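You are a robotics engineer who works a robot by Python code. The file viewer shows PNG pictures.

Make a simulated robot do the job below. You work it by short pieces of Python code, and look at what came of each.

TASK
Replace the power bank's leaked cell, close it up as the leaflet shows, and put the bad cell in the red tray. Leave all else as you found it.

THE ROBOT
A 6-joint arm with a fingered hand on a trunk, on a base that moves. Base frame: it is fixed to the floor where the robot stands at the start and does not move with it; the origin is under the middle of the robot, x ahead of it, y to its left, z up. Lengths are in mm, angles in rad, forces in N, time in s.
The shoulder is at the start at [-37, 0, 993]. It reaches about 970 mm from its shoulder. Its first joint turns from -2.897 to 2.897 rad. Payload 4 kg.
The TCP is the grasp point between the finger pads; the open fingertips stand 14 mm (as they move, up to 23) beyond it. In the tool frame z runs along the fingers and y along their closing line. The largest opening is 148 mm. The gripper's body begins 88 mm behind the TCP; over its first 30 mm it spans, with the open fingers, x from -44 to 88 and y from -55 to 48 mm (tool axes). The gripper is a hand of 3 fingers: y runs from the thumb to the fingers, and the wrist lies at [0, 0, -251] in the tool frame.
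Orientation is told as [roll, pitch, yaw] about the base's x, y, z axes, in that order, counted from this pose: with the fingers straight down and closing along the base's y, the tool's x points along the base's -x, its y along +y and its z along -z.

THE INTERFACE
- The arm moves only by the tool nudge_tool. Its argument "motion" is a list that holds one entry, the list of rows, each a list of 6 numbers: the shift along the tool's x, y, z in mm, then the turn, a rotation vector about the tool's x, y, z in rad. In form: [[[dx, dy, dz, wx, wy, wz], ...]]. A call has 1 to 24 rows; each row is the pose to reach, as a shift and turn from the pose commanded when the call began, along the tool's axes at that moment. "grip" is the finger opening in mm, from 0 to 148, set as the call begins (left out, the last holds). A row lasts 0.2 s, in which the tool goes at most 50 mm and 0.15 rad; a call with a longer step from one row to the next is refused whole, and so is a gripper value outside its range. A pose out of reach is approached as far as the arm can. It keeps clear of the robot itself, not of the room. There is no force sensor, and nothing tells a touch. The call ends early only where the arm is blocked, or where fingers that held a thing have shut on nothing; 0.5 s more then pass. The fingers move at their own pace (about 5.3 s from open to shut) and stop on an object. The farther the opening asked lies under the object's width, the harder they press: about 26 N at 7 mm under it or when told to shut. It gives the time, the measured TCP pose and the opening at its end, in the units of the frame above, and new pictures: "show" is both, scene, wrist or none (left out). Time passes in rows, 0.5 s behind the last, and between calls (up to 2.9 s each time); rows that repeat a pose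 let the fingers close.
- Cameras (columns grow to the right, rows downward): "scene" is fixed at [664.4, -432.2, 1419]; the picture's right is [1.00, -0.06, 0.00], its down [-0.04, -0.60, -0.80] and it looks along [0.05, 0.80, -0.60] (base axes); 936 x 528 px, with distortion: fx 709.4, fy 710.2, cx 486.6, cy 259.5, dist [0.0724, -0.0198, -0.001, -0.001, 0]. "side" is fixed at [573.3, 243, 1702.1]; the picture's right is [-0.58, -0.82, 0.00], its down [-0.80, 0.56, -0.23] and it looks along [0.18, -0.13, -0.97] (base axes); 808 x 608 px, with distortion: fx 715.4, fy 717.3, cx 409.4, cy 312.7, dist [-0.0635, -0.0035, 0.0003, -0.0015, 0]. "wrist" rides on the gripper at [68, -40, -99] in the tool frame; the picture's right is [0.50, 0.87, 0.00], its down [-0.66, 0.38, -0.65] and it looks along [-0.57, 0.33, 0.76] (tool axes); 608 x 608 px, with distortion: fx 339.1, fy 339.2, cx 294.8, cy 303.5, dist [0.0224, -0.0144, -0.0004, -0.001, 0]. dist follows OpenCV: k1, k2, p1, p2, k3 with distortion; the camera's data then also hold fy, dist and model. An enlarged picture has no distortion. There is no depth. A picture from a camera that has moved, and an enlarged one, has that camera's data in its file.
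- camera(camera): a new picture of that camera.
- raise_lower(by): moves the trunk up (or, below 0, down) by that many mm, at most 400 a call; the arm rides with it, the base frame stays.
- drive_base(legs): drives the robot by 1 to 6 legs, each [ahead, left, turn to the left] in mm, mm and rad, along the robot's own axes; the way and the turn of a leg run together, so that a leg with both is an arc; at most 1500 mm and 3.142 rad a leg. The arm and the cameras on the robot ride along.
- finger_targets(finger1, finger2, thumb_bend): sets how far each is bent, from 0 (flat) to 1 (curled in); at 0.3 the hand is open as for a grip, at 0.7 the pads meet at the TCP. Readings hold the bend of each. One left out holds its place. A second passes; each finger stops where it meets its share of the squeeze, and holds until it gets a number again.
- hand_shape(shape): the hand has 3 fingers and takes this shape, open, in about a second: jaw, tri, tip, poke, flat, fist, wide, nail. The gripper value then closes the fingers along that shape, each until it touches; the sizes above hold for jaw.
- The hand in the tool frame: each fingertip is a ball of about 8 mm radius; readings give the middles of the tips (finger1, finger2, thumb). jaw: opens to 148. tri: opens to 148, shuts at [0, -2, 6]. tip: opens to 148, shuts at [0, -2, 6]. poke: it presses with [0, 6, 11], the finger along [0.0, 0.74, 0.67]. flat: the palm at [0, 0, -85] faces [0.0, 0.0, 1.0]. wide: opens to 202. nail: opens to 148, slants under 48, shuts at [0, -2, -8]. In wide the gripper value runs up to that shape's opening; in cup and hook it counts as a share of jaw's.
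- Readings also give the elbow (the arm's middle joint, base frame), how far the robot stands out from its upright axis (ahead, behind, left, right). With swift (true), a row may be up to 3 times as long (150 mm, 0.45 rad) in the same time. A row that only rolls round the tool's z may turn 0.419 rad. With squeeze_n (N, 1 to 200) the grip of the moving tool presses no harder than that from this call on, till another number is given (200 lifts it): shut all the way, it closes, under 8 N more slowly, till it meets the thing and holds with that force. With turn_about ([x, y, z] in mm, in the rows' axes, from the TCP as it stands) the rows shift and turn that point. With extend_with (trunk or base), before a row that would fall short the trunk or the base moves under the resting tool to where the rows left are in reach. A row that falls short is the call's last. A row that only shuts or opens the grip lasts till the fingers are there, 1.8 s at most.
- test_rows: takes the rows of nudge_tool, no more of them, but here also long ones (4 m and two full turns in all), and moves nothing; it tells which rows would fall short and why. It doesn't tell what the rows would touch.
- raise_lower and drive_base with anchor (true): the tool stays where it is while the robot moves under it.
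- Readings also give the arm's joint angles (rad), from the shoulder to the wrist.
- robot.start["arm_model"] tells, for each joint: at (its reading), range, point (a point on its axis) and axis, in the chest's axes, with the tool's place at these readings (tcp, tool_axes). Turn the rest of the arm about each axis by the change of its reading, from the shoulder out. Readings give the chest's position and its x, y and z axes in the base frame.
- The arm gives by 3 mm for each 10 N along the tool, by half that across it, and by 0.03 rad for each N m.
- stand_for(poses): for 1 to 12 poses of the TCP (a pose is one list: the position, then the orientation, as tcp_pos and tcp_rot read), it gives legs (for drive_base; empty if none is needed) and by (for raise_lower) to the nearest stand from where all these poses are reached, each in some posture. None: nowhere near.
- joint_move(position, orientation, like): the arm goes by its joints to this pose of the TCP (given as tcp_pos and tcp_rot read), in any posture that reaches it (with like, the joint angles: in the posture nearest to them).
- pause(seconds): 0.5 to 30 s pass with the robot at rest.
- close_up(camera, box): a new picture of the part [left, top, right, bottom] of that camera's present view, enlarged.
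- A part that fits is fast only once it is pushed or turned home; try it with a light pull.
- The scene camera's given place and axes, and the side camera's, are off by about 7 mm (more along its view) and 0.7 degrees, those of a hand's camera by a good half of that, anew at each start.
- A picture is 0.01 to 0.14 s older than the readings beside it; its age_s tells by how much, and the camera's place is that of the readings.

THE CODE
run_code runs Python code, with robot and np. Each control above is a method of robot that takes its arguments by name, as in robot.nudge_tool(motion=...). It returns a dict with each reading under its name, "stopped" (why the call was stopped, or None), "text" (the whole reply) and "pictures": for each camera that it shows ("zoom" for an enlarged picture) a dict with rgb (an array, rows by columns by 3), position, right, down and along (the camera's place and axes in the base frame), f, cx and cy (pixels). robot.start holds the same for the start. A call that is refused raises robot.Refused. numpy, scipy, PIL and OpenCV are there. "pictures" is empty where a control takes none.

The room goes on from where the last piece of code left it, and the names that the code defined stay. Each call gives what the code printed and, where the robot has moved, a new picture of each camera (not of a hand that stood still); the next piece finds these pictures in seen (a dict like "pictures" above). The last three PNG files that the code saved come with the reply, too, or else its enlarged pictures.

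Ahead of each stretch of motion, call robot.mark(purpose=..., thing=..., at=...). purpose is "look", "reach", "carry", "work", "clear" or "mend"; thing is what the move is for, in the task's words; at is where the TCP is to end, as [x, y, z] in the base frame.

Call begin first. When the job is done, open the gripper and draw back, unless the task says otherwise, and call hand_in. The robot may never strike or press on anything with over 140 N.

Request:
begin()

```text
The code runs in /workdir/runs/start0.
clock: 0.0
tcp_pos: [462.7, -47.3, 984.1]
tcp_rot: [0.0, -0.001, 0.0]
grip_width: 148.2
shape: jaw
bend: [0.3, 0.3, 0.3]
fingertips: [[70.9, 40.5, 6.1], [-70.5, 41.5, 5.3], [0.0, -82.2, 6.3]]
joint angles: [0.106, 0.161, 0.0, 1.6, 0.023, 1.182, -1.682]
elbow: [129.0, -9.2, 1327.2]
trunk travel left (down, up): [-142.0, 175.0]
robot x, y, heading: [-2.2, -0.3, 0.004]
stands out: [545.0, 316.0, 355.0, 260.0]
chest position: [-66.6, 0.7, 998.9]
chest axes: [[0.98, 0.0, -0.1989], [0.0, 1.0, 0.0], [0.1989, 0.0, 0.98]]
at 0 s; pictures: scene, wrist, side
```

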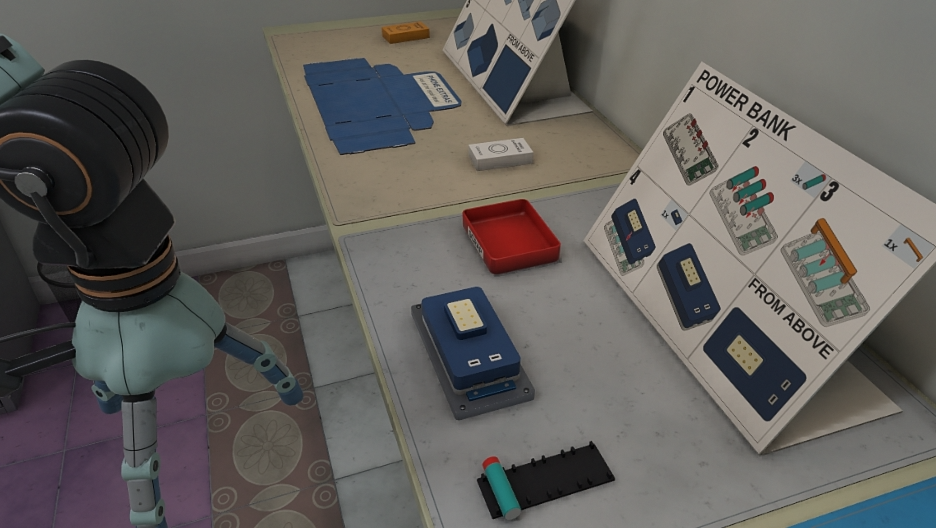

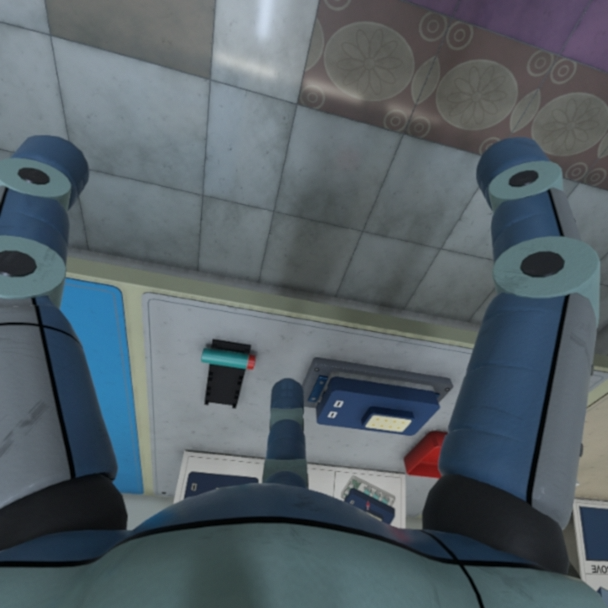

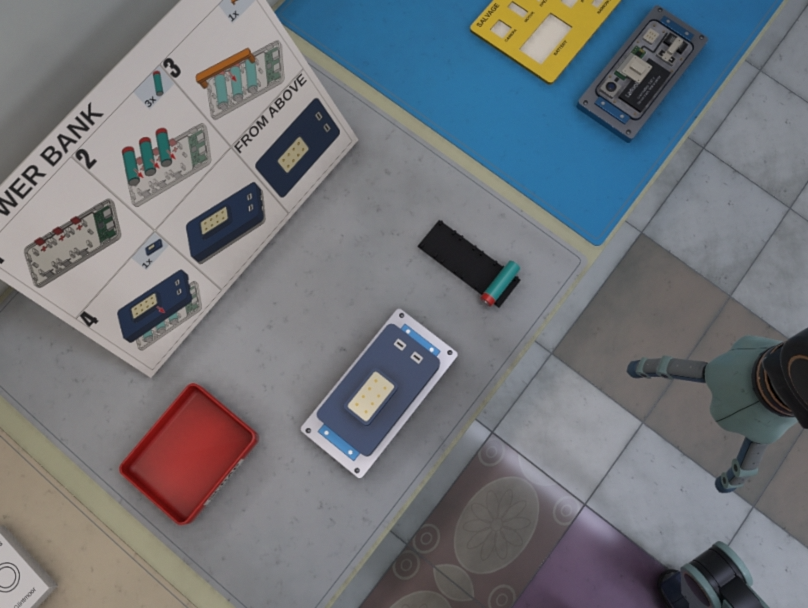

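```python
import numpy as np, cv2
from PIL import Image
print(robot.start.keys())
print(robot.start['text'])
print(robot.start['arm_model'])
def save(p,name): Image.fromarray(p['rgb']).save(name)
def zoom(cam,box,name):
    r=robot.close_up(camera=cam,box=box); p=r['pictures']['zoom']; save(p,name); return p
z1=zoom('scene',[640,70,800,270],'a.png')
z2=zoom('scene',[750,160,936,340],'b.png')
z3=zoom('scene',[580,160,820,440],'c.png')
print({k:(v if k!='rgb' else v.shape) for k,v in z1.items()})
```

```text
dict_keys(['stopped', 'text', 'clock', 'tcp_pos', 'tcp_rot', 'grip_width', 'shape', 'bend', 'fingertips', 'joint angles', 'elbow', 'trunk travel left (down, up)', 'robot x, y, heading', 'stands out', 'chest position', 'chest axes', 'pictures', 'arm_model'])
clock: 0.0
tcp_pos: [462.7, -47.3, 984.1]
tcp_rot: [0.0, -0.001, 0.0]
grip_width: 148.2
shape: jaw
bend: [0.3, 0.3, 0.3]
fingertips: [[70.9, 40.5, 6.1], [-70.5, 41.5, 5.3], [0.0, -82.2, 6.3]]
joint angles: [0.106, 0.161, 0.0, 1.6, 0.023, 1.182, -1.682]
elbow: [129.0, -9.2, 1327.2]
trunk travel left (down, up): [-142.0, 175.0]
robot x, y, heading: [-2.2, -0.3, 0.004]
stands out: [545.0, 316.0, 355.0, 260.0]
chest position: [-66.6, 0.7, 998.9]
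chest axes: [[0.98, 0.0, -0.1989], [0.0, 1.0, 0.0], [0.1989, 0.0, 0.98]]
{'at': [0.10594, 0.16022, 0.0, 1.60012, 0.02269, 1.18229, -1.6832], 'range': [[-2.86234, 2.86234], [-1.46608, 2.05949], [0.0, 0.0], [0.03491, 2.56563], [-2.86234, 2.86234], [-2.00713, 2.00713], [-3.00197, 3.00197]], 'point': [[30.0, 0.0, -167.5], [30.0, 0.0, 0.0], [47.8, -1.9, 110.9], [126.7, -10.3, 363.5], [241.8, -22.5, 380.0], [471.3, -46.9, 335.8], [485.3, -46.9, 267.2]], 'axis': [[0.0, 0.0, -1.0], [0.1058, 0.9944, 0.0], [0.0, 0.0, 0.0], [0.1058, 0.9944, 0.0], [0.9766, -0.1039, -0.1884], [0.11, 0.9937, 0.0223], [0.1989, 0.0, -0.98]], 'slides': [False, False, False, False, False, False, False], 'tcp': [521.2, -46.9, 90.1], 'tool_axes': [[-0.98, 0.0, -0.1989], [0.0001, 1.0, 0.0], [0.1989, 0.0, -0.98]]}
{'position': array([ 664.4, -432.2, 1419. ]), 'right': array([ 0.9983, -0.0587,  0.    ]), 'down': array([-0.0353, -0.5995, -0.7996]), 'along': array([ 0.047 ,  0.7982, -0.6005]), 'f': 1882.3, 'cx': -145.0, 'cy': 497.8, 'age_s': 0.095, 'rgb': (526, 936, 3)}
at 0 s; pictures: a.png, b.png, c.png
```

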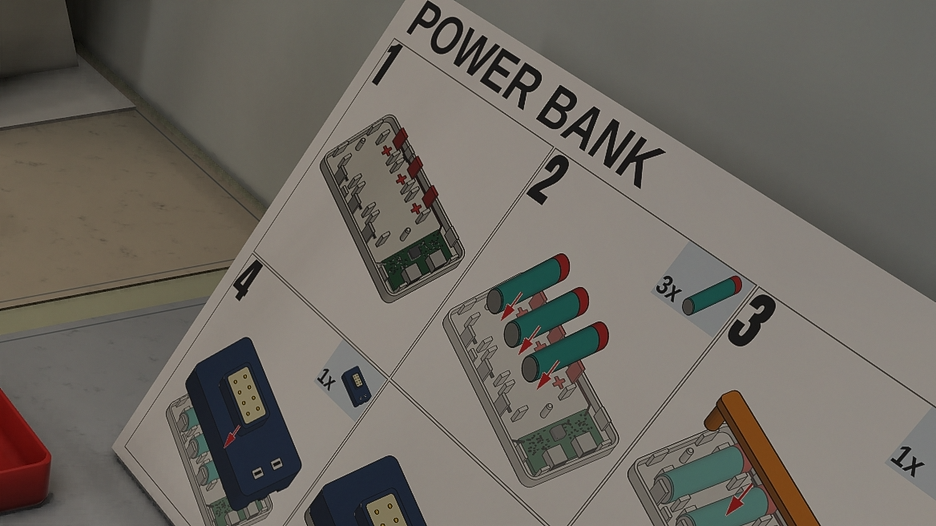

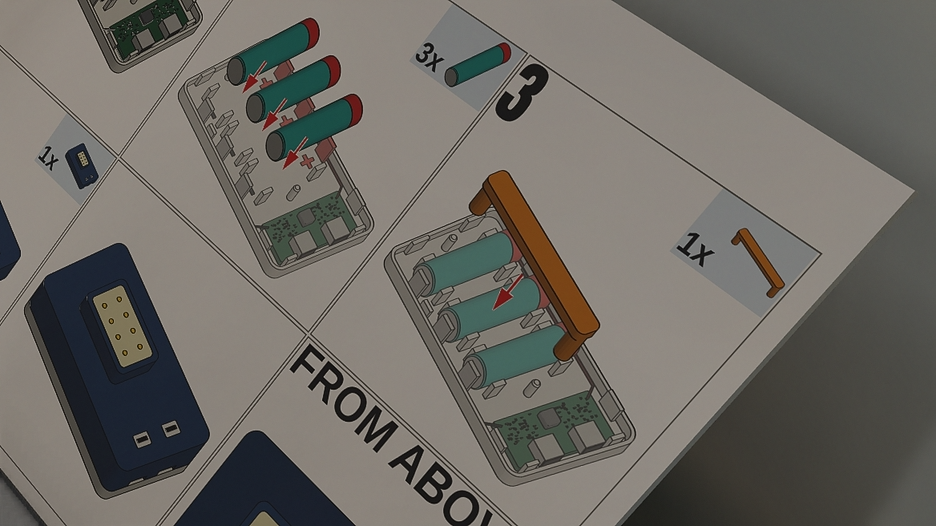

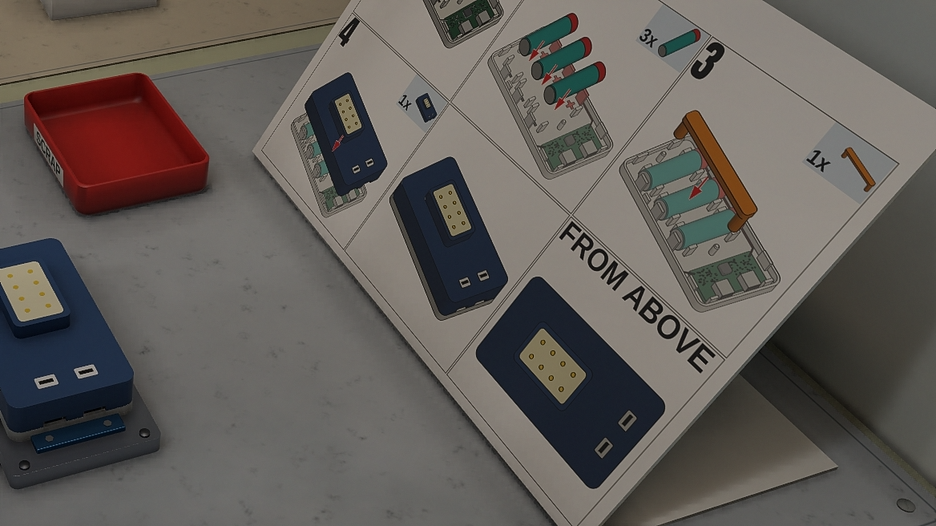

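```python
zs1=zoom('scene',[390,275,560,425],'a.png')
zd1=zoom('side',[290,300,470,485],'b.png')
zs2=zoom('scene',[460,430,630,528],'c.png')
for z in (zs1,zd1,zs2): print({k:(v if k!='rgb' else v.shape) for k,v in z.items()})
```

```text
{'position': array([ 664.4, -432.2, 1419. ]), 'right': array([ 0.9983, -0.0587,  0.    ]), 'down': array([-0.0353, -0.5995, -0.7996]), 'along': array([ 0.047 ,  0.7982, -0.6005]), 'f': 2497.4, 'cx': 508.5, 'cy': -54.6, 'age_s': 0.095, 'rgb': (526, 936, 3)}
{'position': array([ 573.3,  243. , 1702.1]), 'right': array([-0.5752, -0.818 ,  0.    ]), 'down': array([-0.7969,  0.5603, -0.2257]), 'along': array([ 0.1846, -0.1298, -0.9742]), 'f': 2351.5, 'cx': 500.8, 'cy': 41.5, 'age_s': 0.069, 'rgb': (609, 808, 3)}
{'position': array([ 664.4, -432.2, 1419. ]), 'right': array([ 0.9983, -0.0587,  0.    ]), 'down': array([-0.0353, -0.5995, -0.7996]), 'along': array([ 0.047 ,  0.7982, -0.6005]), 'f': 3866.9, 'cx': 151.3, 'cy': -923.4, 'age_s': 0.095, 'rgb': (526, 936, 3)}
at 0 s; pictures: a.png, b.png, c.png
```

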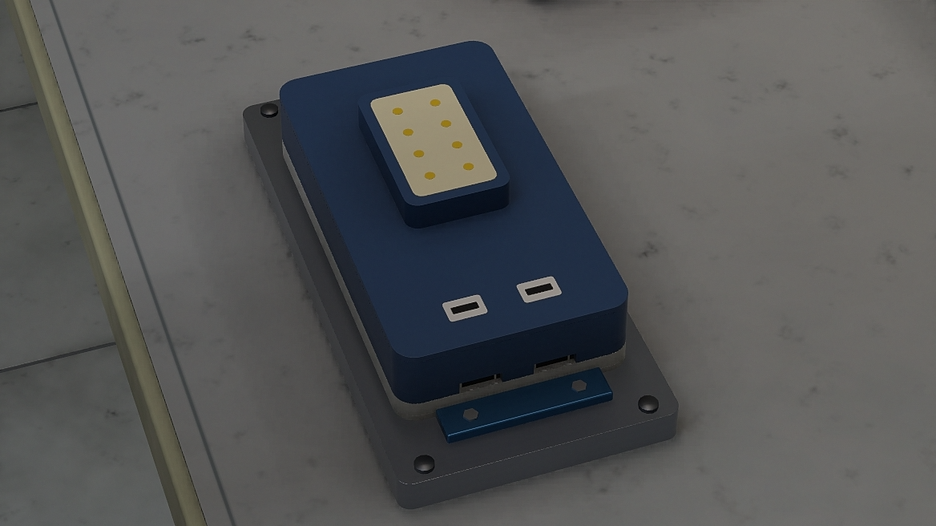

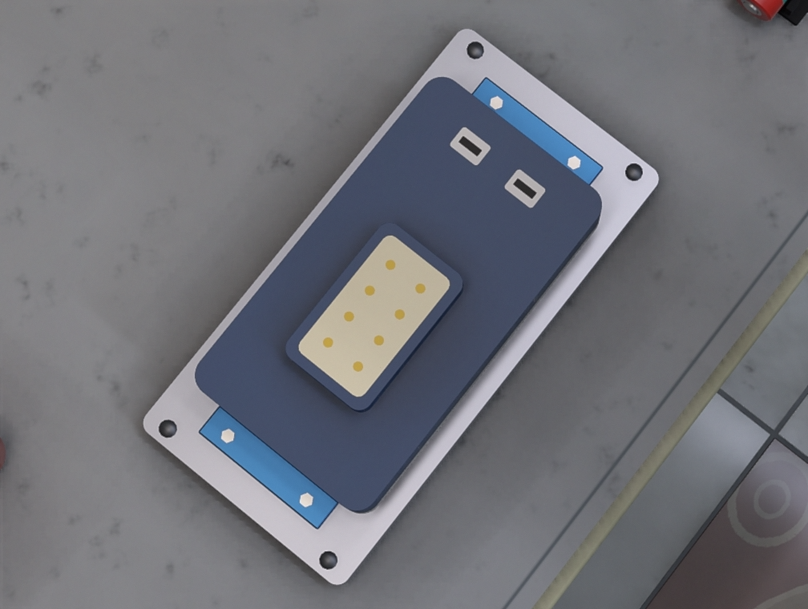

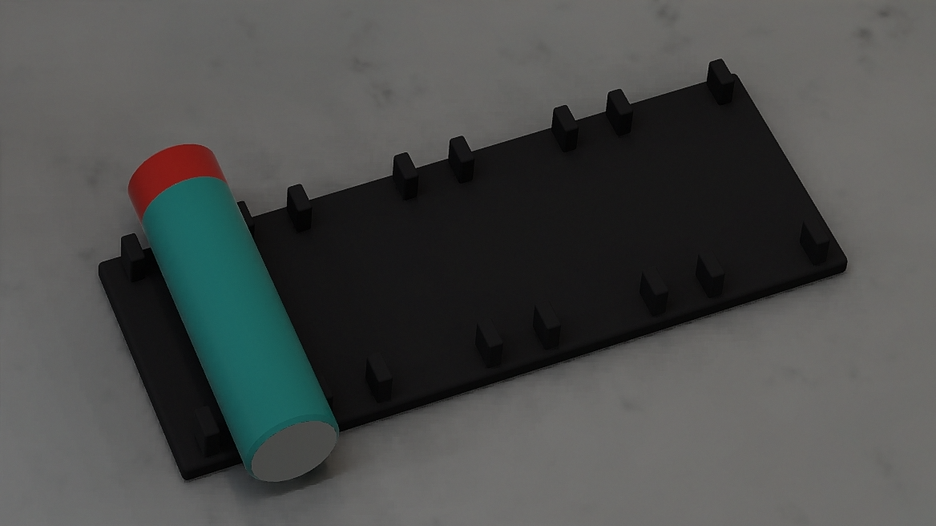

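```python
zd2=zoom('side',[410,210,540,315],'a.png')
z=zoom('side',[10,110,230,300],'b.png')
z=zoom('side',[180,25,310,125],'c.png')
```

```text
at 0 s; pictures: a.png, b.png, c.png
```

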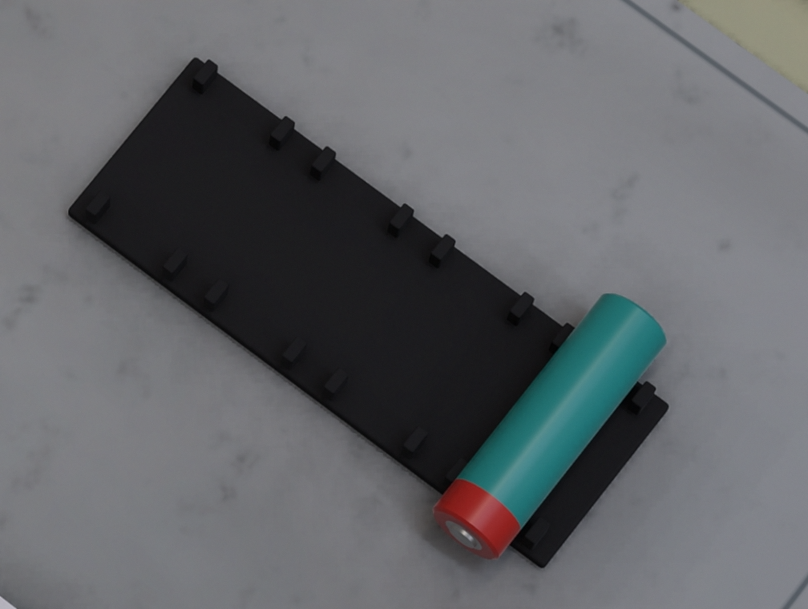

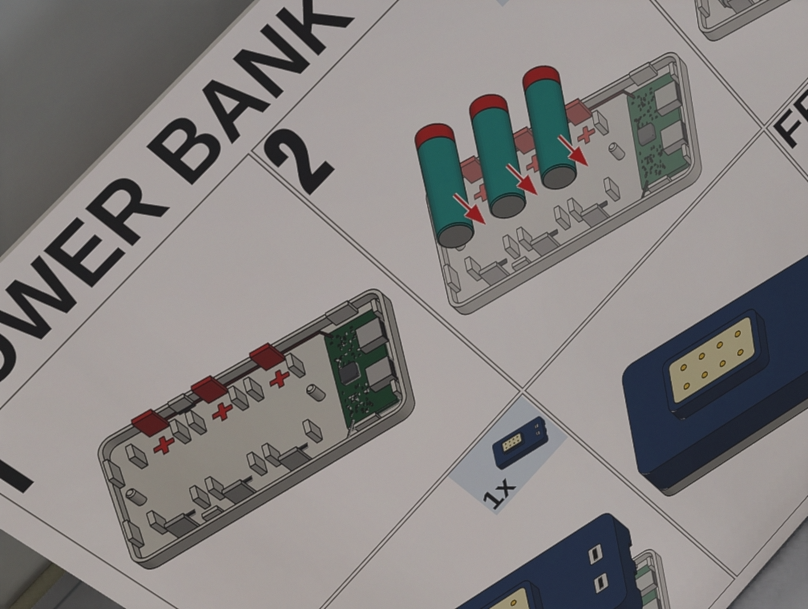

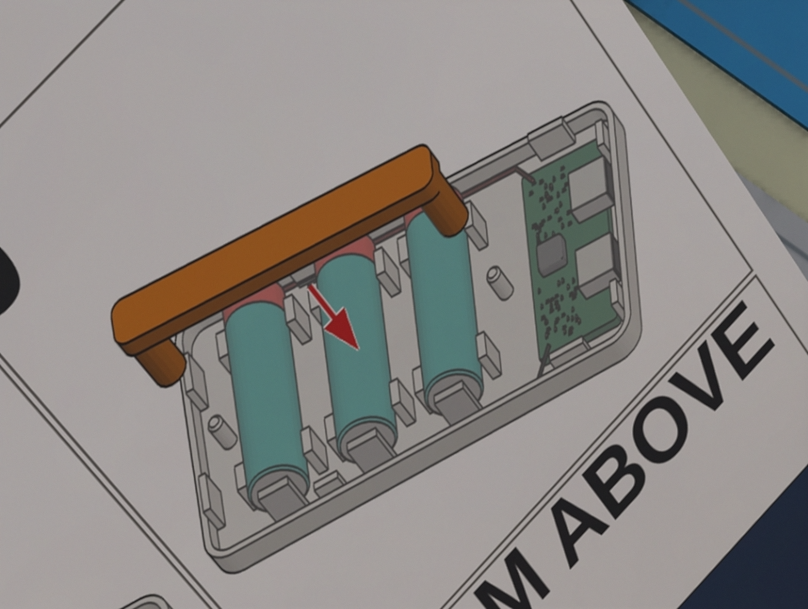

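```python
np.set_printoptions(precision=2,suppress=True,linewidth=150)
def ray(p,uv):
    d=p['along']+p['right']*(uv[0]-p['cx'])/p['f']+p['down']*(uv[1]-p['cy'])/p['f']
    return np.array(p['position'],float),d/np.linalg.norm(d)
def tri(*rs):
    A=np.zeros((3,3));b=np.zeros(3)
    for o,d in rs:
        M=np.eye(3)-np.outer(d,d);A+=M;b+=M@o
    X=np.linalg.solve(A,b)
    return X,[np.linalg.norm(np.cross(X-o,d)) for o,d in rs]
pairs={'s_fl':((268,109),(328,560)),'s_nl':((424,464),(634,172)),'s_nr':((648,404),(475,50)),
'usbL':((464,308),(524,188)),'usbR':((539,289),(470,146)),'hexL':((470,414),(573,162)),'hexR':((579,385),(496,103)),
'd1L':((430,176),(420,288)),'d1R':((468,166),(390,265)),'d4L':((397,111),(358,366)),'d4R':((435,102),(328,342))}
for k,(a,b) in pairs.items(): print(k,*tri(ray(zs1,a),ray(zd1,b)))
print(tri(ray(zs2,(719,62)),ray(zd2,(97,203))))
print(tri(ray(zs2,(813,229)),ray(zd2,(206,70))))
print({k:(v if k!='rgb' else v.shape) for k,v in robot.start['pictures']['wrist'].items()})
zh1=zoom('scene',[60,300,330,528],'a.png')
zh2=zoom('side',[610,320,808,510],'b.png')
zw=zoom('wrist',[180,310,480,470],'c.png')
```

```text
s_fl [617.02 290.18 802.35] [np.float64(1.2324964442526054), np.float64(1.2324964442526811)]
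s_nl [670.31 110.78 803.26] [np.float64(1.1838348265018779), np.float64(1.1838348265020344)]
s_nr [745.34 133.3  802.26] [np.float64(1.472547017348532), np.float64(1.4725470173482373)]
usbL [685.67 152.17 831.35] [np.float64(1.5284896852575953), np.float64(1.5284896852574914)]
usbR [710.65 159.58 831.23] [np.float64(1.305877673518211), np.float64(1.3058776735186044)]
hexL [686.31 128.25 806.7 ] [np.float64(1.531166224422873), np.float64(1.5311662244227526)]
hexR [722.71 139.22 806.35] [np.float64(1.3102009455329138), np.float64(1.3102009455328518)]
d1L [676.24 205.84 841.49] [np.float64(1.2647838082617417), np.float64(1.2647838082617207)]
d1R [689.51 210.06 841.62] [np.float64(1.2897446633810936), np.float64(1.2897446633811296)]
d4L [665.77 240.48 841.62] [np.float64(1.3028360943547388), np.float64(1.3028360943547528)]
d4R [679.31 244.53 841.67] [np.float64(1.2454209531289255), np.float64(1.2454209531288123)]
(array([807.51,  56.4 , 802.37]), [np.float64(1.565799773981571), np.float64(1.5657997739812965)])
(array([819.13,  17.13, 801.22]), [np.float64(1.9897520680051781), np.float64(1.9897520680052307)])
{'position': array([ 394.2,  -85.7, 1083.4]), 'right': array([-0.5 ,  0.87,  0.  ]), 'down': array([0.66, 0.38, 0.65]), 'along': array([ 0.57,  0.33, -0.76]), 'f': 339.1, 'cx': 294.8, 'cy': 303.5, 'fy': 339.2, 'dist': array([ 0.02, -0.01, -0.  , -0.  ,  0.  ]), 'model': 'radial', 'age_s': 0.034, 'rgb': (608, 608, 3)}
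at 0 s; pictures: a.png, b.png, c.png
```

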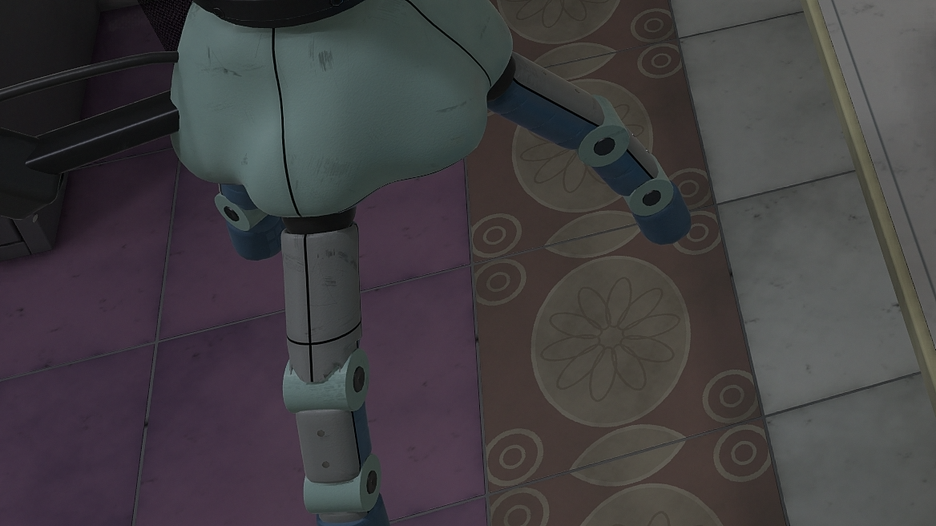

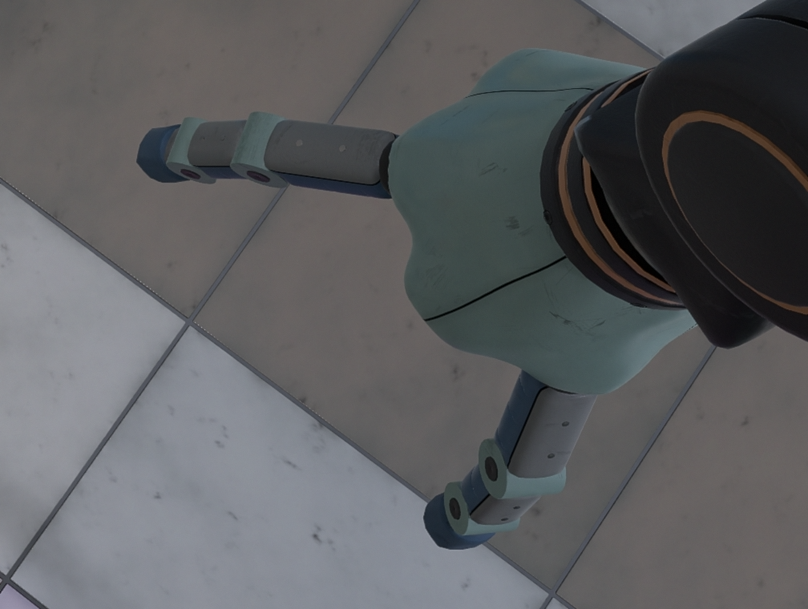

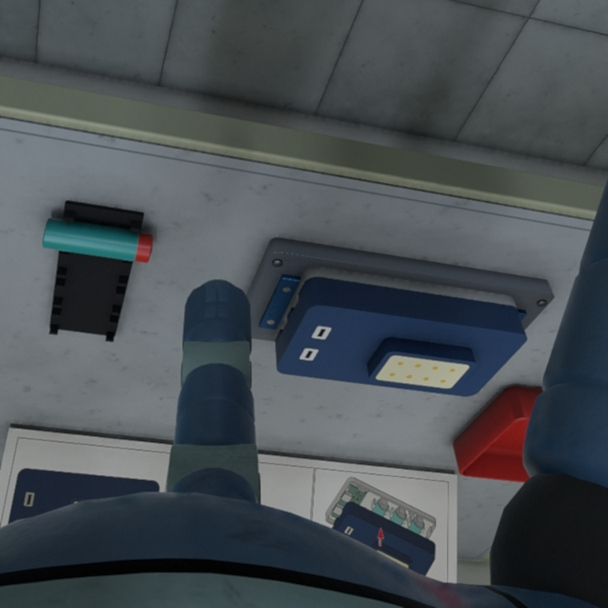

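```python
from scipy.spatial.transform import Rotation as Rot
P0=robot.start['pictures']
with np.printoptions(precision=5):
    for c in P0: print(c,{k:(v if k!='rgb' else v.shape) for k,v in P0[c].items()})
    print({k:(v if k!='rgb' else v.shape) for k,v in zw.items()})
def proj(p,X):
    X=np.asarray(X,float); d=X-p['position']
    z=d@p['along']; x=d@p['right']/z; y=d@p['down']/z
    if 'dist' in p:
        k1,k2,p1,p2,k3=p['dist']; r2=x*x+y*y; s=1+k1*r2+k2*r2**2+k3*r2**3
        x,y=x*s+2*p1*x*y+p2*(r2+2*x*x), y*s+p1*(r2+2*y*y)+2*p2*x*y
    return np.stack([p['cx']+p['f']*x,p['cy']+p.get('fy',p['f'])*y],-1)
def ortho(p,c,z,half,s,yaw=0,grid=50):
    # picture: right = +u, up = +v
    n=int(2*half[0]*s);m=int(2*half[1]*s)
    U,V=np.meshgrid(np.arange(n)/s-half[0],half[1]-np.arange(m)/s)
    cs,sn=np.cos(yaw),np.sin(yaw)
    X=np.stack([c[0]+cs*U-sn*V,c[1]+sn*U+cs*V,np.full_like(U,z)],-1)
    uv=proj(p,X).astype(np.float32)
    im=cv2.remap(p['rgb'],uv[...,0],uv[...,1],cv2.INTER_CUBIC)
    if grid:
        o=im.copy()
        for g in np.arange(-(half[0]//grid)*grid,half[0]+1,grid):
            x=int(round((g+half[0])*s)); cv2.line(o,(x,0),(x,m),(255,255,0),1); cv2.putText(im,str(int(g)),(x+2,12),0,0.4,(255,255,0),1);cv2.putText(o,str(int(g)),(x+2,12),0,0.4,(255,255,0),1)
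        for g in np.arange(-(half[1]//grid)*grid,half[1]+1,grid):
            y=int(round((half[1]-g)*s)); cv2.line(o,(0,y),(n,y),(255,255,0),1); cv2.putText(im,str(int(g)),(2,y-2),0,0.4,(255,255,0),1);cv2.putText(o,str(int(g)),(2,y-2),0,0.4,(255,255,0),1)
        im=cv2.addWeighted(im,0.7,o,0.3,0)
    return im
Image.fromarray(ortho(P0['side'],(750,250),792,(300,350),1.4)).save('a.png')
z=zoom('scene',[240,340,330,420],'b.png')
z=zoom('wrist',[440,110,608,310],'c.png')
```

```text
scene {'position': array([ 664.4, -432.2, 1419. ]), 'right': array([ 0.9983, -0.0587,  0.    ]), 'down': array([-0.0353, -0.5995, -0.7996]), 'along': array([ 0.047 ,  0.7982, -0.6005]), 'f': 709.4, 'cx': 486.6, 'cy': 259.5, 'fy': 710.2, 'dist': array([ 0.0724, -0.0198, -0.001 , -0.001 ,  0.    ]), 'model': 'radial', 'age_s': 0.095, 'rgb': (528, 936, 3)}
wrist {'position': array([ 394.2,  -85.7, 1083.4]), 'right': array([-0.4999,  0.8661,  0.0011]), 'down': array([0.656 , 0.3777, 0.6535]), 'along': array([ 0.5656,  0.3274, -0.7569]), 'f': 339.1, 'cx': 294.8, 'cy': 303.5, 'fy': 339.2, 'dist': array([ 0.0224, -0.0144, -0.0004, -0.001 ,  0.    ]), 'model': 'radial', 'age_s': 0.034, 'rgb': (608, 608, 3)}
side {'position': array([ 573.3,  243. , 1702.1]), 'right': array([-0.5752, -0.818 ,  0.    ]), 'down': array([-0.7969,  0.5603, -0.2257]), 'along': array([ 0.1846, -0.1298, -0.9742]), 'f': 715.4, 'cx': 409.4, 'cy': 312.7, 'fy': 717.3, 'dist': array([-0.0635, -0.0035,  0.0003, -0.0015,  0.    ]), 'model': 'radial', 'age_s': 0.069, 'rgb': (608, 808, 3)}
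{'position': array([ 394.2,  -85.7, 1083.4]), 'right': array([-0.4999,  0.8661,  0.0011]), 'down': array([0.656 , 0.3777, 0.6535]), 'along': array([ 0.5656,  0.3274, -0.7569]), 'f': 689.7, 'cx': 232.6, 'cy': 128.6, 'age_s': 0.034, 'rgb': (608, 608, 3)}
at 0 s; pictures: a.png, b.png, c.png
```

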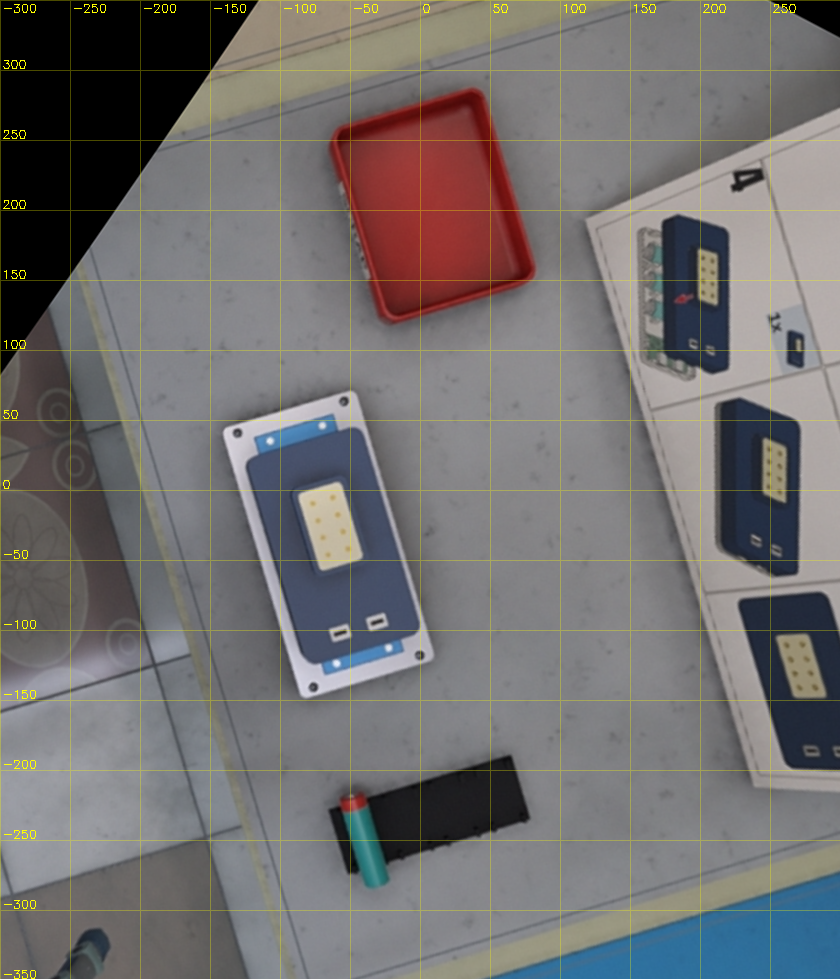

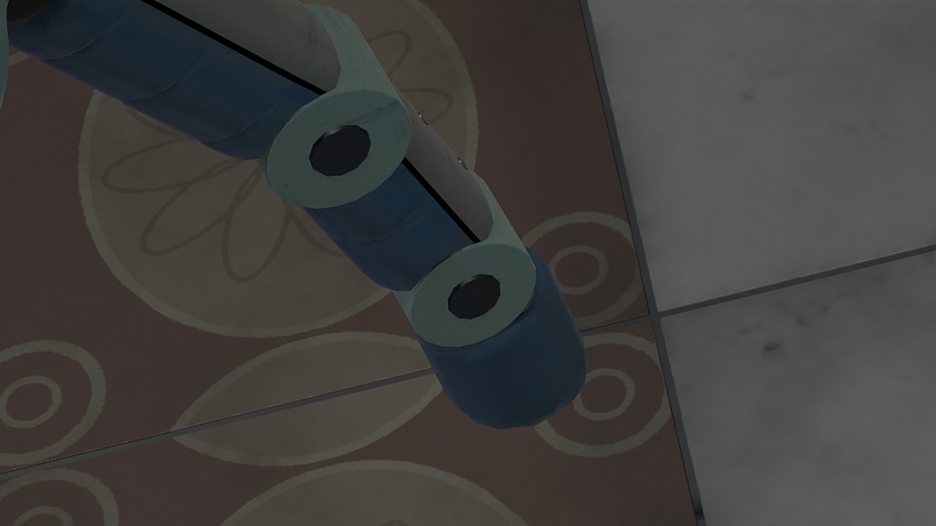

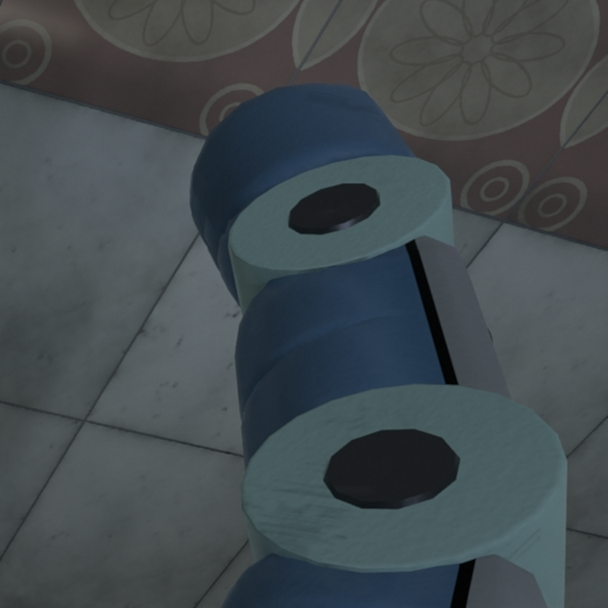

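```python
YB=0.289; CB=np.array([681.2,211.7])
Image.fromarray(ortho(zd1,CB,831.3,(60,100),5,YB,10)).save('a.png')
Image.fromarray(ortho(zs1,CB,831.3,(60,100),5,YB,10)).save('b.png')
y1=YB-np.pi/2;y2=YB-np.pi
poses=[[681,212,815,0,0,y1],[681,212,930,0,0,y1],[805,250,800,0,0,y1],[805,250,900,0,0,y1],[710,0,800,0,0,y1],[710,0,900,0,0,y1],[681,212,805,0,0,y2],[757,450,805,0,0,y2],[757,450,900,0,0,y2]]
r=robot.stand_for(poses=poses);print(r['text'])
for k,uv in {'s_nl':(277,262),'s_fl':(542,302),'usbL':(321,332),'usbR':(309,354)}.items():
    X,_=tri(ray(zs1,pairs[k][0]),ray(zd1,pairs[k][1])); print(k,proj(zw,X),uv)
```

```text
legs: [[300.0, 225.0, 0.0]]
by: 0.0
s_nl [283.37 243.83] (277, 262)
s_fl [551.97 284.62] (542, 302)
usbL [328.11 313.68] (321, 332)
usbR [315.29 336.11] (309, 354)
at 0 s; pictures: scene, wrist, side, a.png, b.png
```

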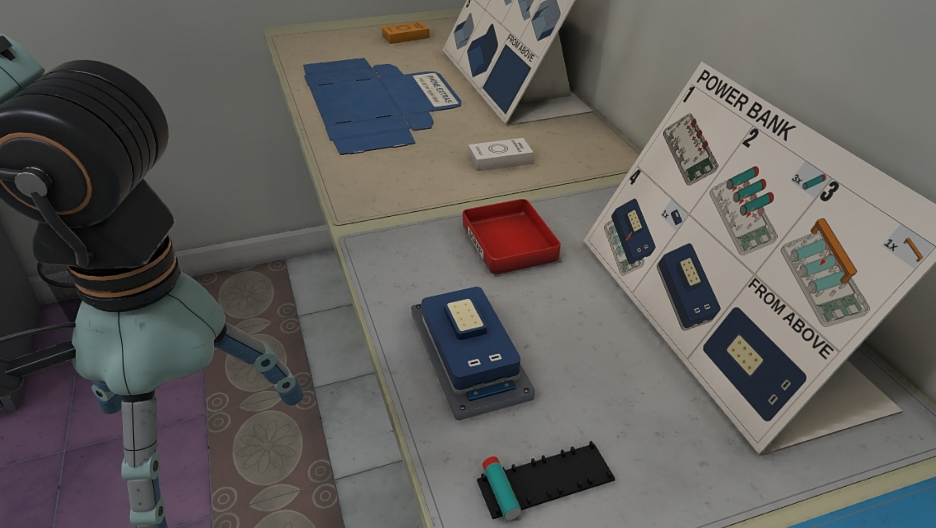

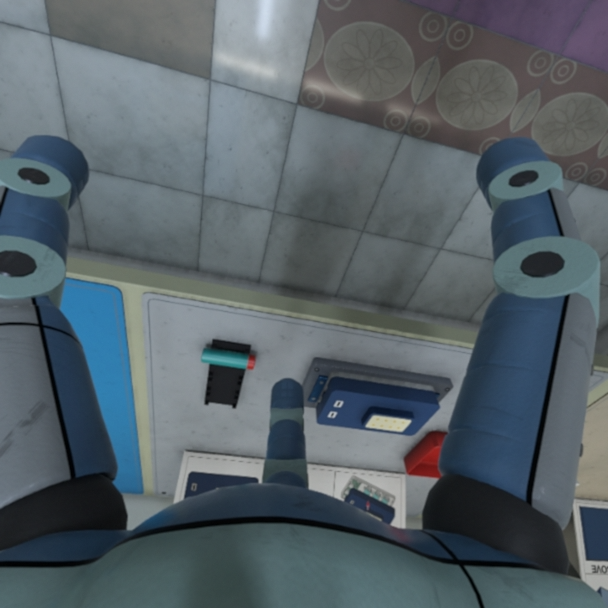

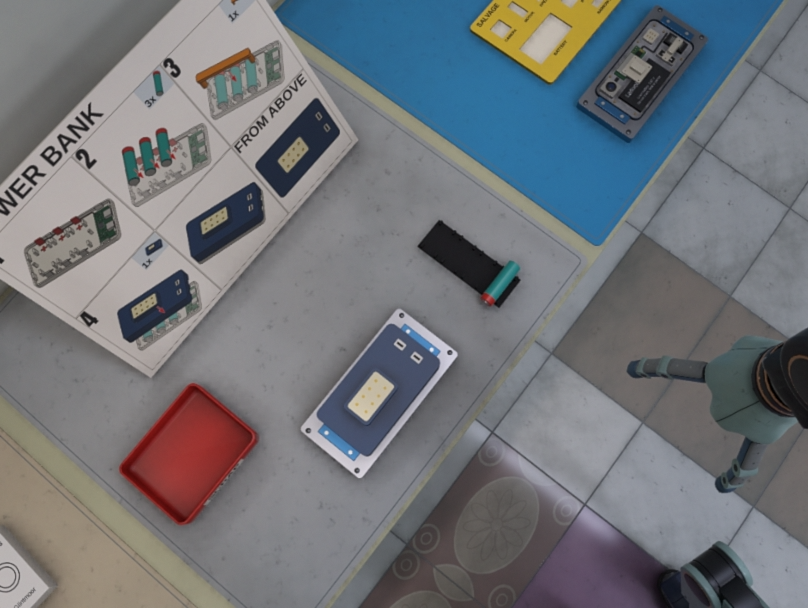

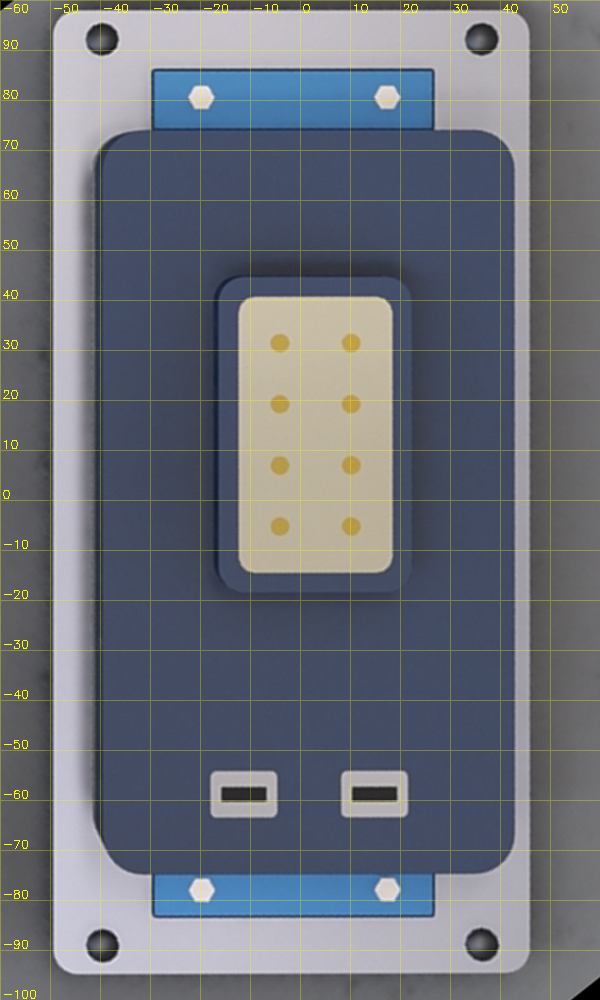

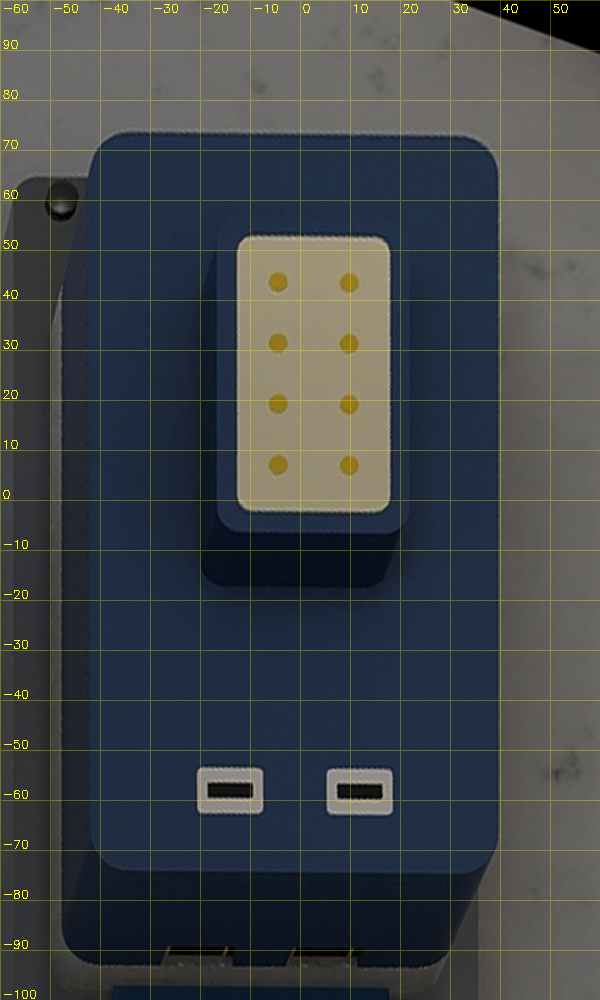

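```python
z=zoom('side',[500,420,808,608],'a.png')
zw0=zoom('wrist',[298,320,458,480],'b.png')
zw1=zoom('wrist',[180,320,280,420],'c.png')
for X in [(0,0,0),(300,0,0),(300,260,0),(0,260,0),(0,0,300),(250,0,300)]: print(X,proj(P0['side'],X),proj(P0['scene'],X),proj(P0['wrist'],X))
```

```text
(0, 0, 0) [642.85 625.37] [ 45.82 834.01] [ 436.13 -188.65]
(300, 0, 0) [563.27 514.78] [243.03 814.6 ] [346.21 -14.16]
(300, 260, 0) [472.46 583.24] [274.77 642.9 ] [428.76  54.93]
(0, 260, 0) [551.53 697.52] [110.24 656.46] [528.51 -92.44]
(0, 0, 300) [693.62 656.86] [-34.67 757.67] [ 493.53 -243.29]
(250, 0, 300) [612.3  544.54] [162.41 739.1 ] [386.4 -60. ]
at 0 s; pictures: a.png, b.png, c.png
```

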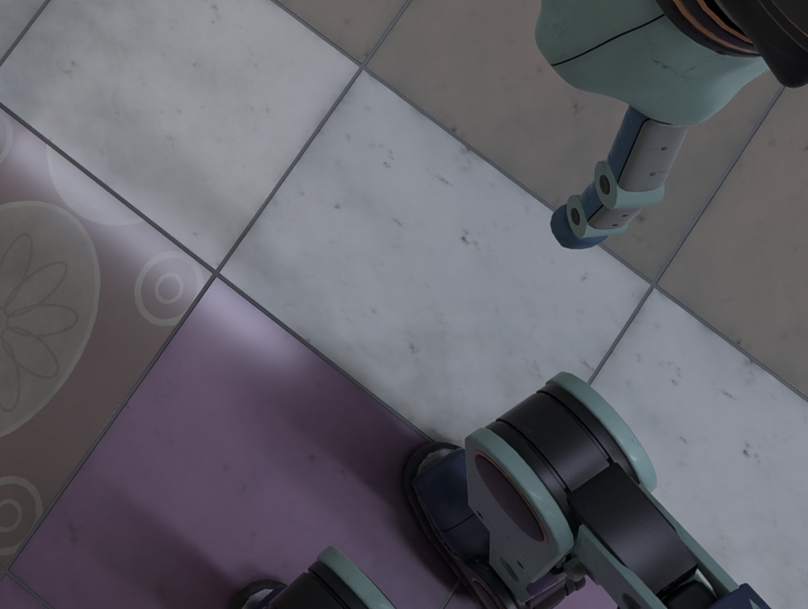

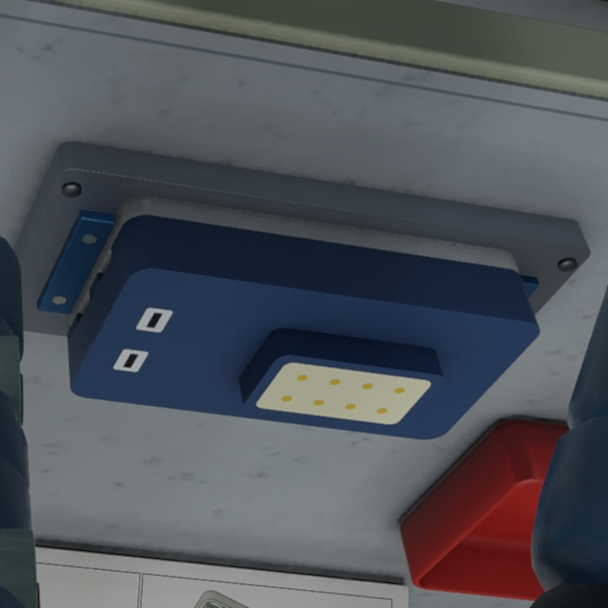

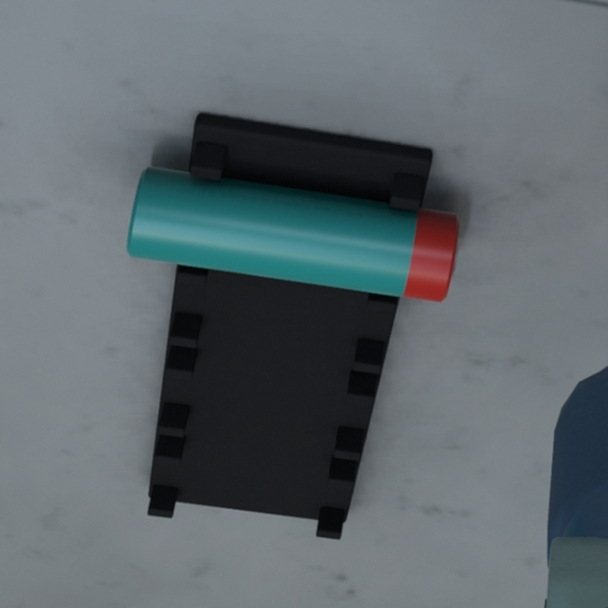

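```python
cal0={}
cal0['scene_f2']=zoom('scene',[220,330,340,420],'x.png')
cal0['side_f2']=zoom('side',[615,335,715,405],'a.png')
cal0['side_f1']=zoom('side',[690,430,790,505],'b.png')
cal0['wrist_f1']=zoom('wrist',[440,120,608,300],'x.png')
cal0['wrist_th']=zoom('wrist',[0,120,170,300],'c.png')
cal0['scene_th']=zh1
for k,z in cal0.items(): print(k,z['f'],z['cx'],z['cy'])
print(robot.start['tcp_pos'],robot.start['tcp_rot'])
```

```text
scene_f2 4163.8 1668.8 -409.5
side_f2 5595.8 -1619.5 -148.3
side_f1 5424.0 -2157.2 -890.8
wrist_f1 1152.1 -468.7 619.3
wrist_th 1154.2 1010.7 619.3
scene_th 1655.9 1115.9 -93.0
[462.7, -47.3, 984.1] [0.0, -0.001, 0.0]
at 0 s; pictures: b.png, x.png, c.png
```

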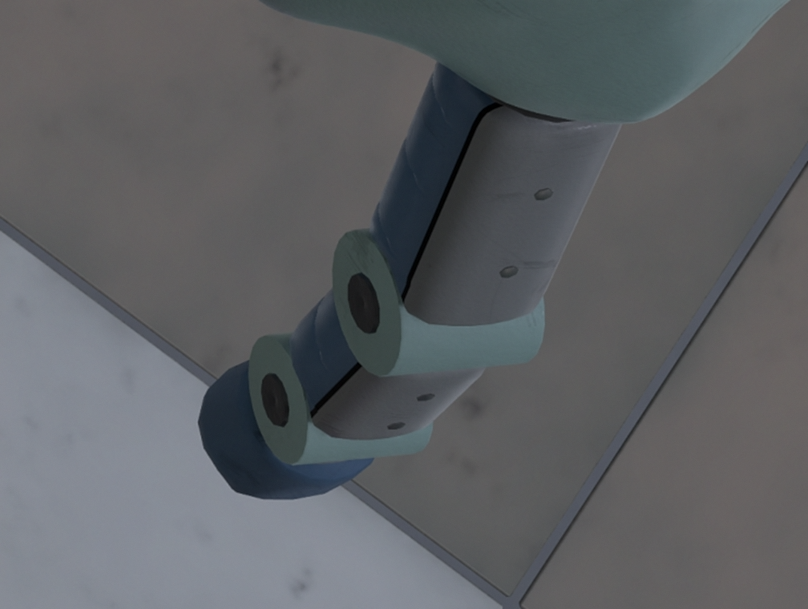

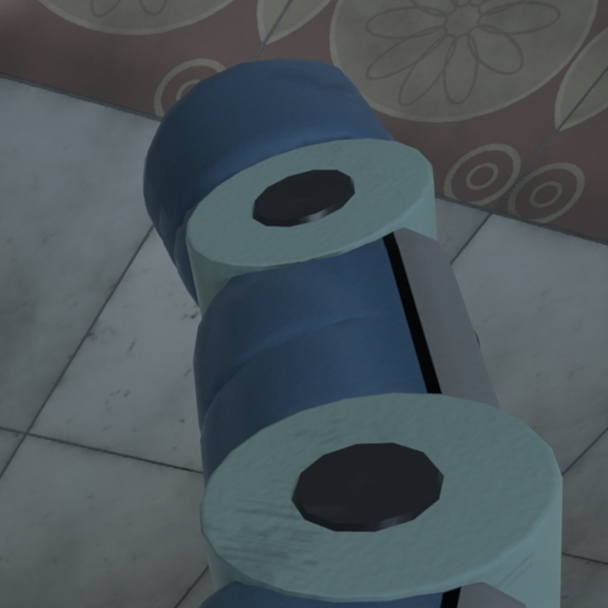

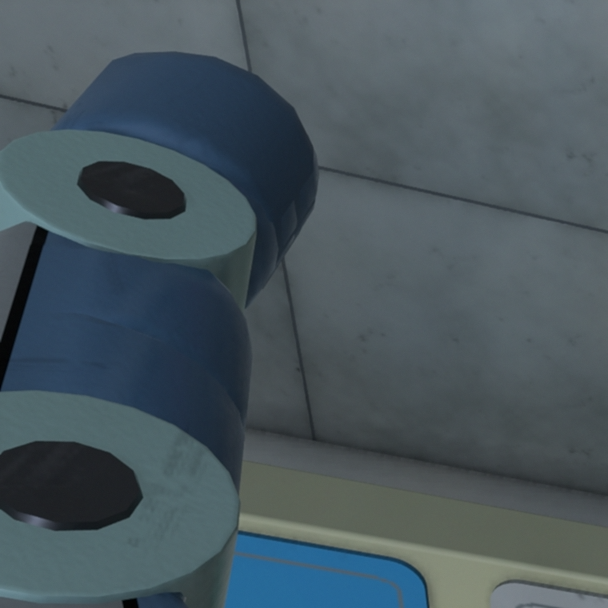

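```python
save(cal0['scene_f2'],'a.png');save(cal0['side_f2'],'b.png')
```

```text
at 0 s; pictures: a.png, b.png
```

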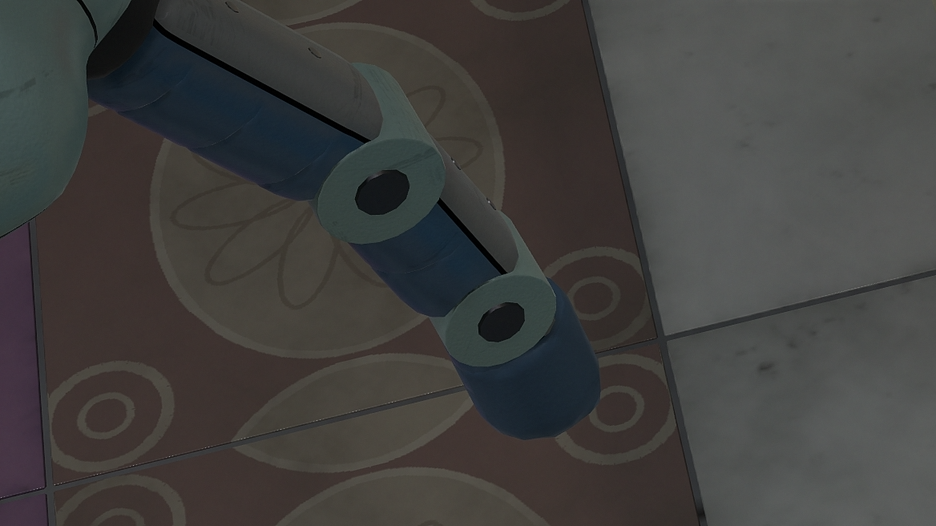

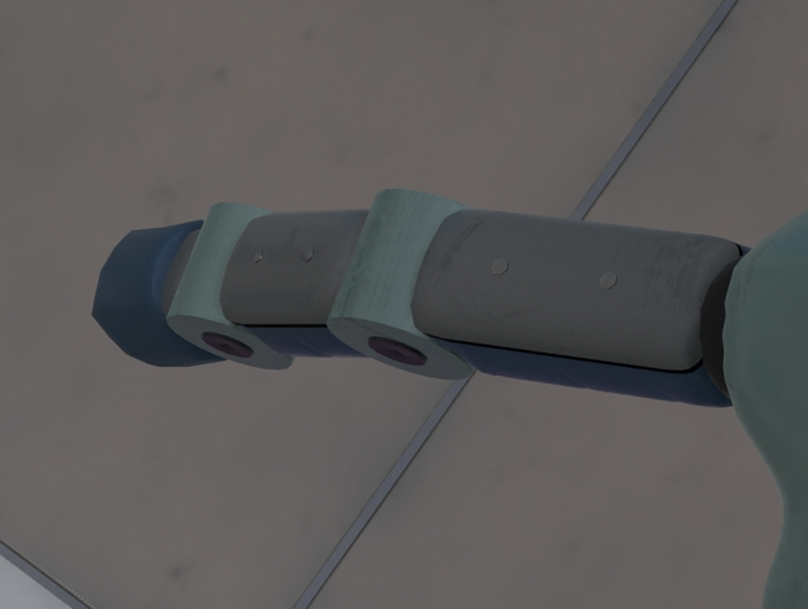

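```python
R0=np.diag([-1.,1,-1])
def Rm(rpy): return Rot.from_euler('xyz',rpy).as_matrix()@R0
def pose_of(r): return np.array(r['tcp_pos'],float),Rm(r['tcp_rot'])
# arc leg that ends at (222,129), heading 0.289
th=0.285
A=np.array([[np.sin(th),-(1-np.cos(th))],[1-np.cos(th),np.sin(th)]])/th
leg=np.linalg.solve(A,[226,129]);print(leg)
robot.mark(purpose='reach',thing="power bank's cover",at=[681,214,984])
r=robot.drive_base(legs=[[float(leg[0]),float(leg[1]),th]]);print(r['text']);last=r
```

```text
[242.85  95.92]
clock: 2.2
tcp_pos: [682.9, 214.7, 982.5]
tcp_rot: [-0.001, 0.0, 0.289]
grip_width: 148.2
shape: jaw
bend: [0.3, 0.3, 0.3]
fingertips: [[70.9, 40.5, 6.1], [-70.5, 41.5, 5.3], [0.0, -82.2, 6.3]]
joint angles: [0.106, 0.161, 0.0, 1.6, 0.023, 1.182, -1.682]
elbow: [353.9, 155.8, 1330.2]
trunk travel left (down, up): [-142.0, 175.0]
robot x, y, heading: [226.8, 132.5, 0.283]
stands out: [545.0, 316.0, 355.0, 260.0]
chest position: [162.6, 109.2, 999.1]
chest axes: [[0.9395, 0.2789, -0.1991], [-0.2846, 0.9587, 0.0], [0.1908, 0.0567, 0.98]]
at 2 s; pictures: scene, wrist, side
```

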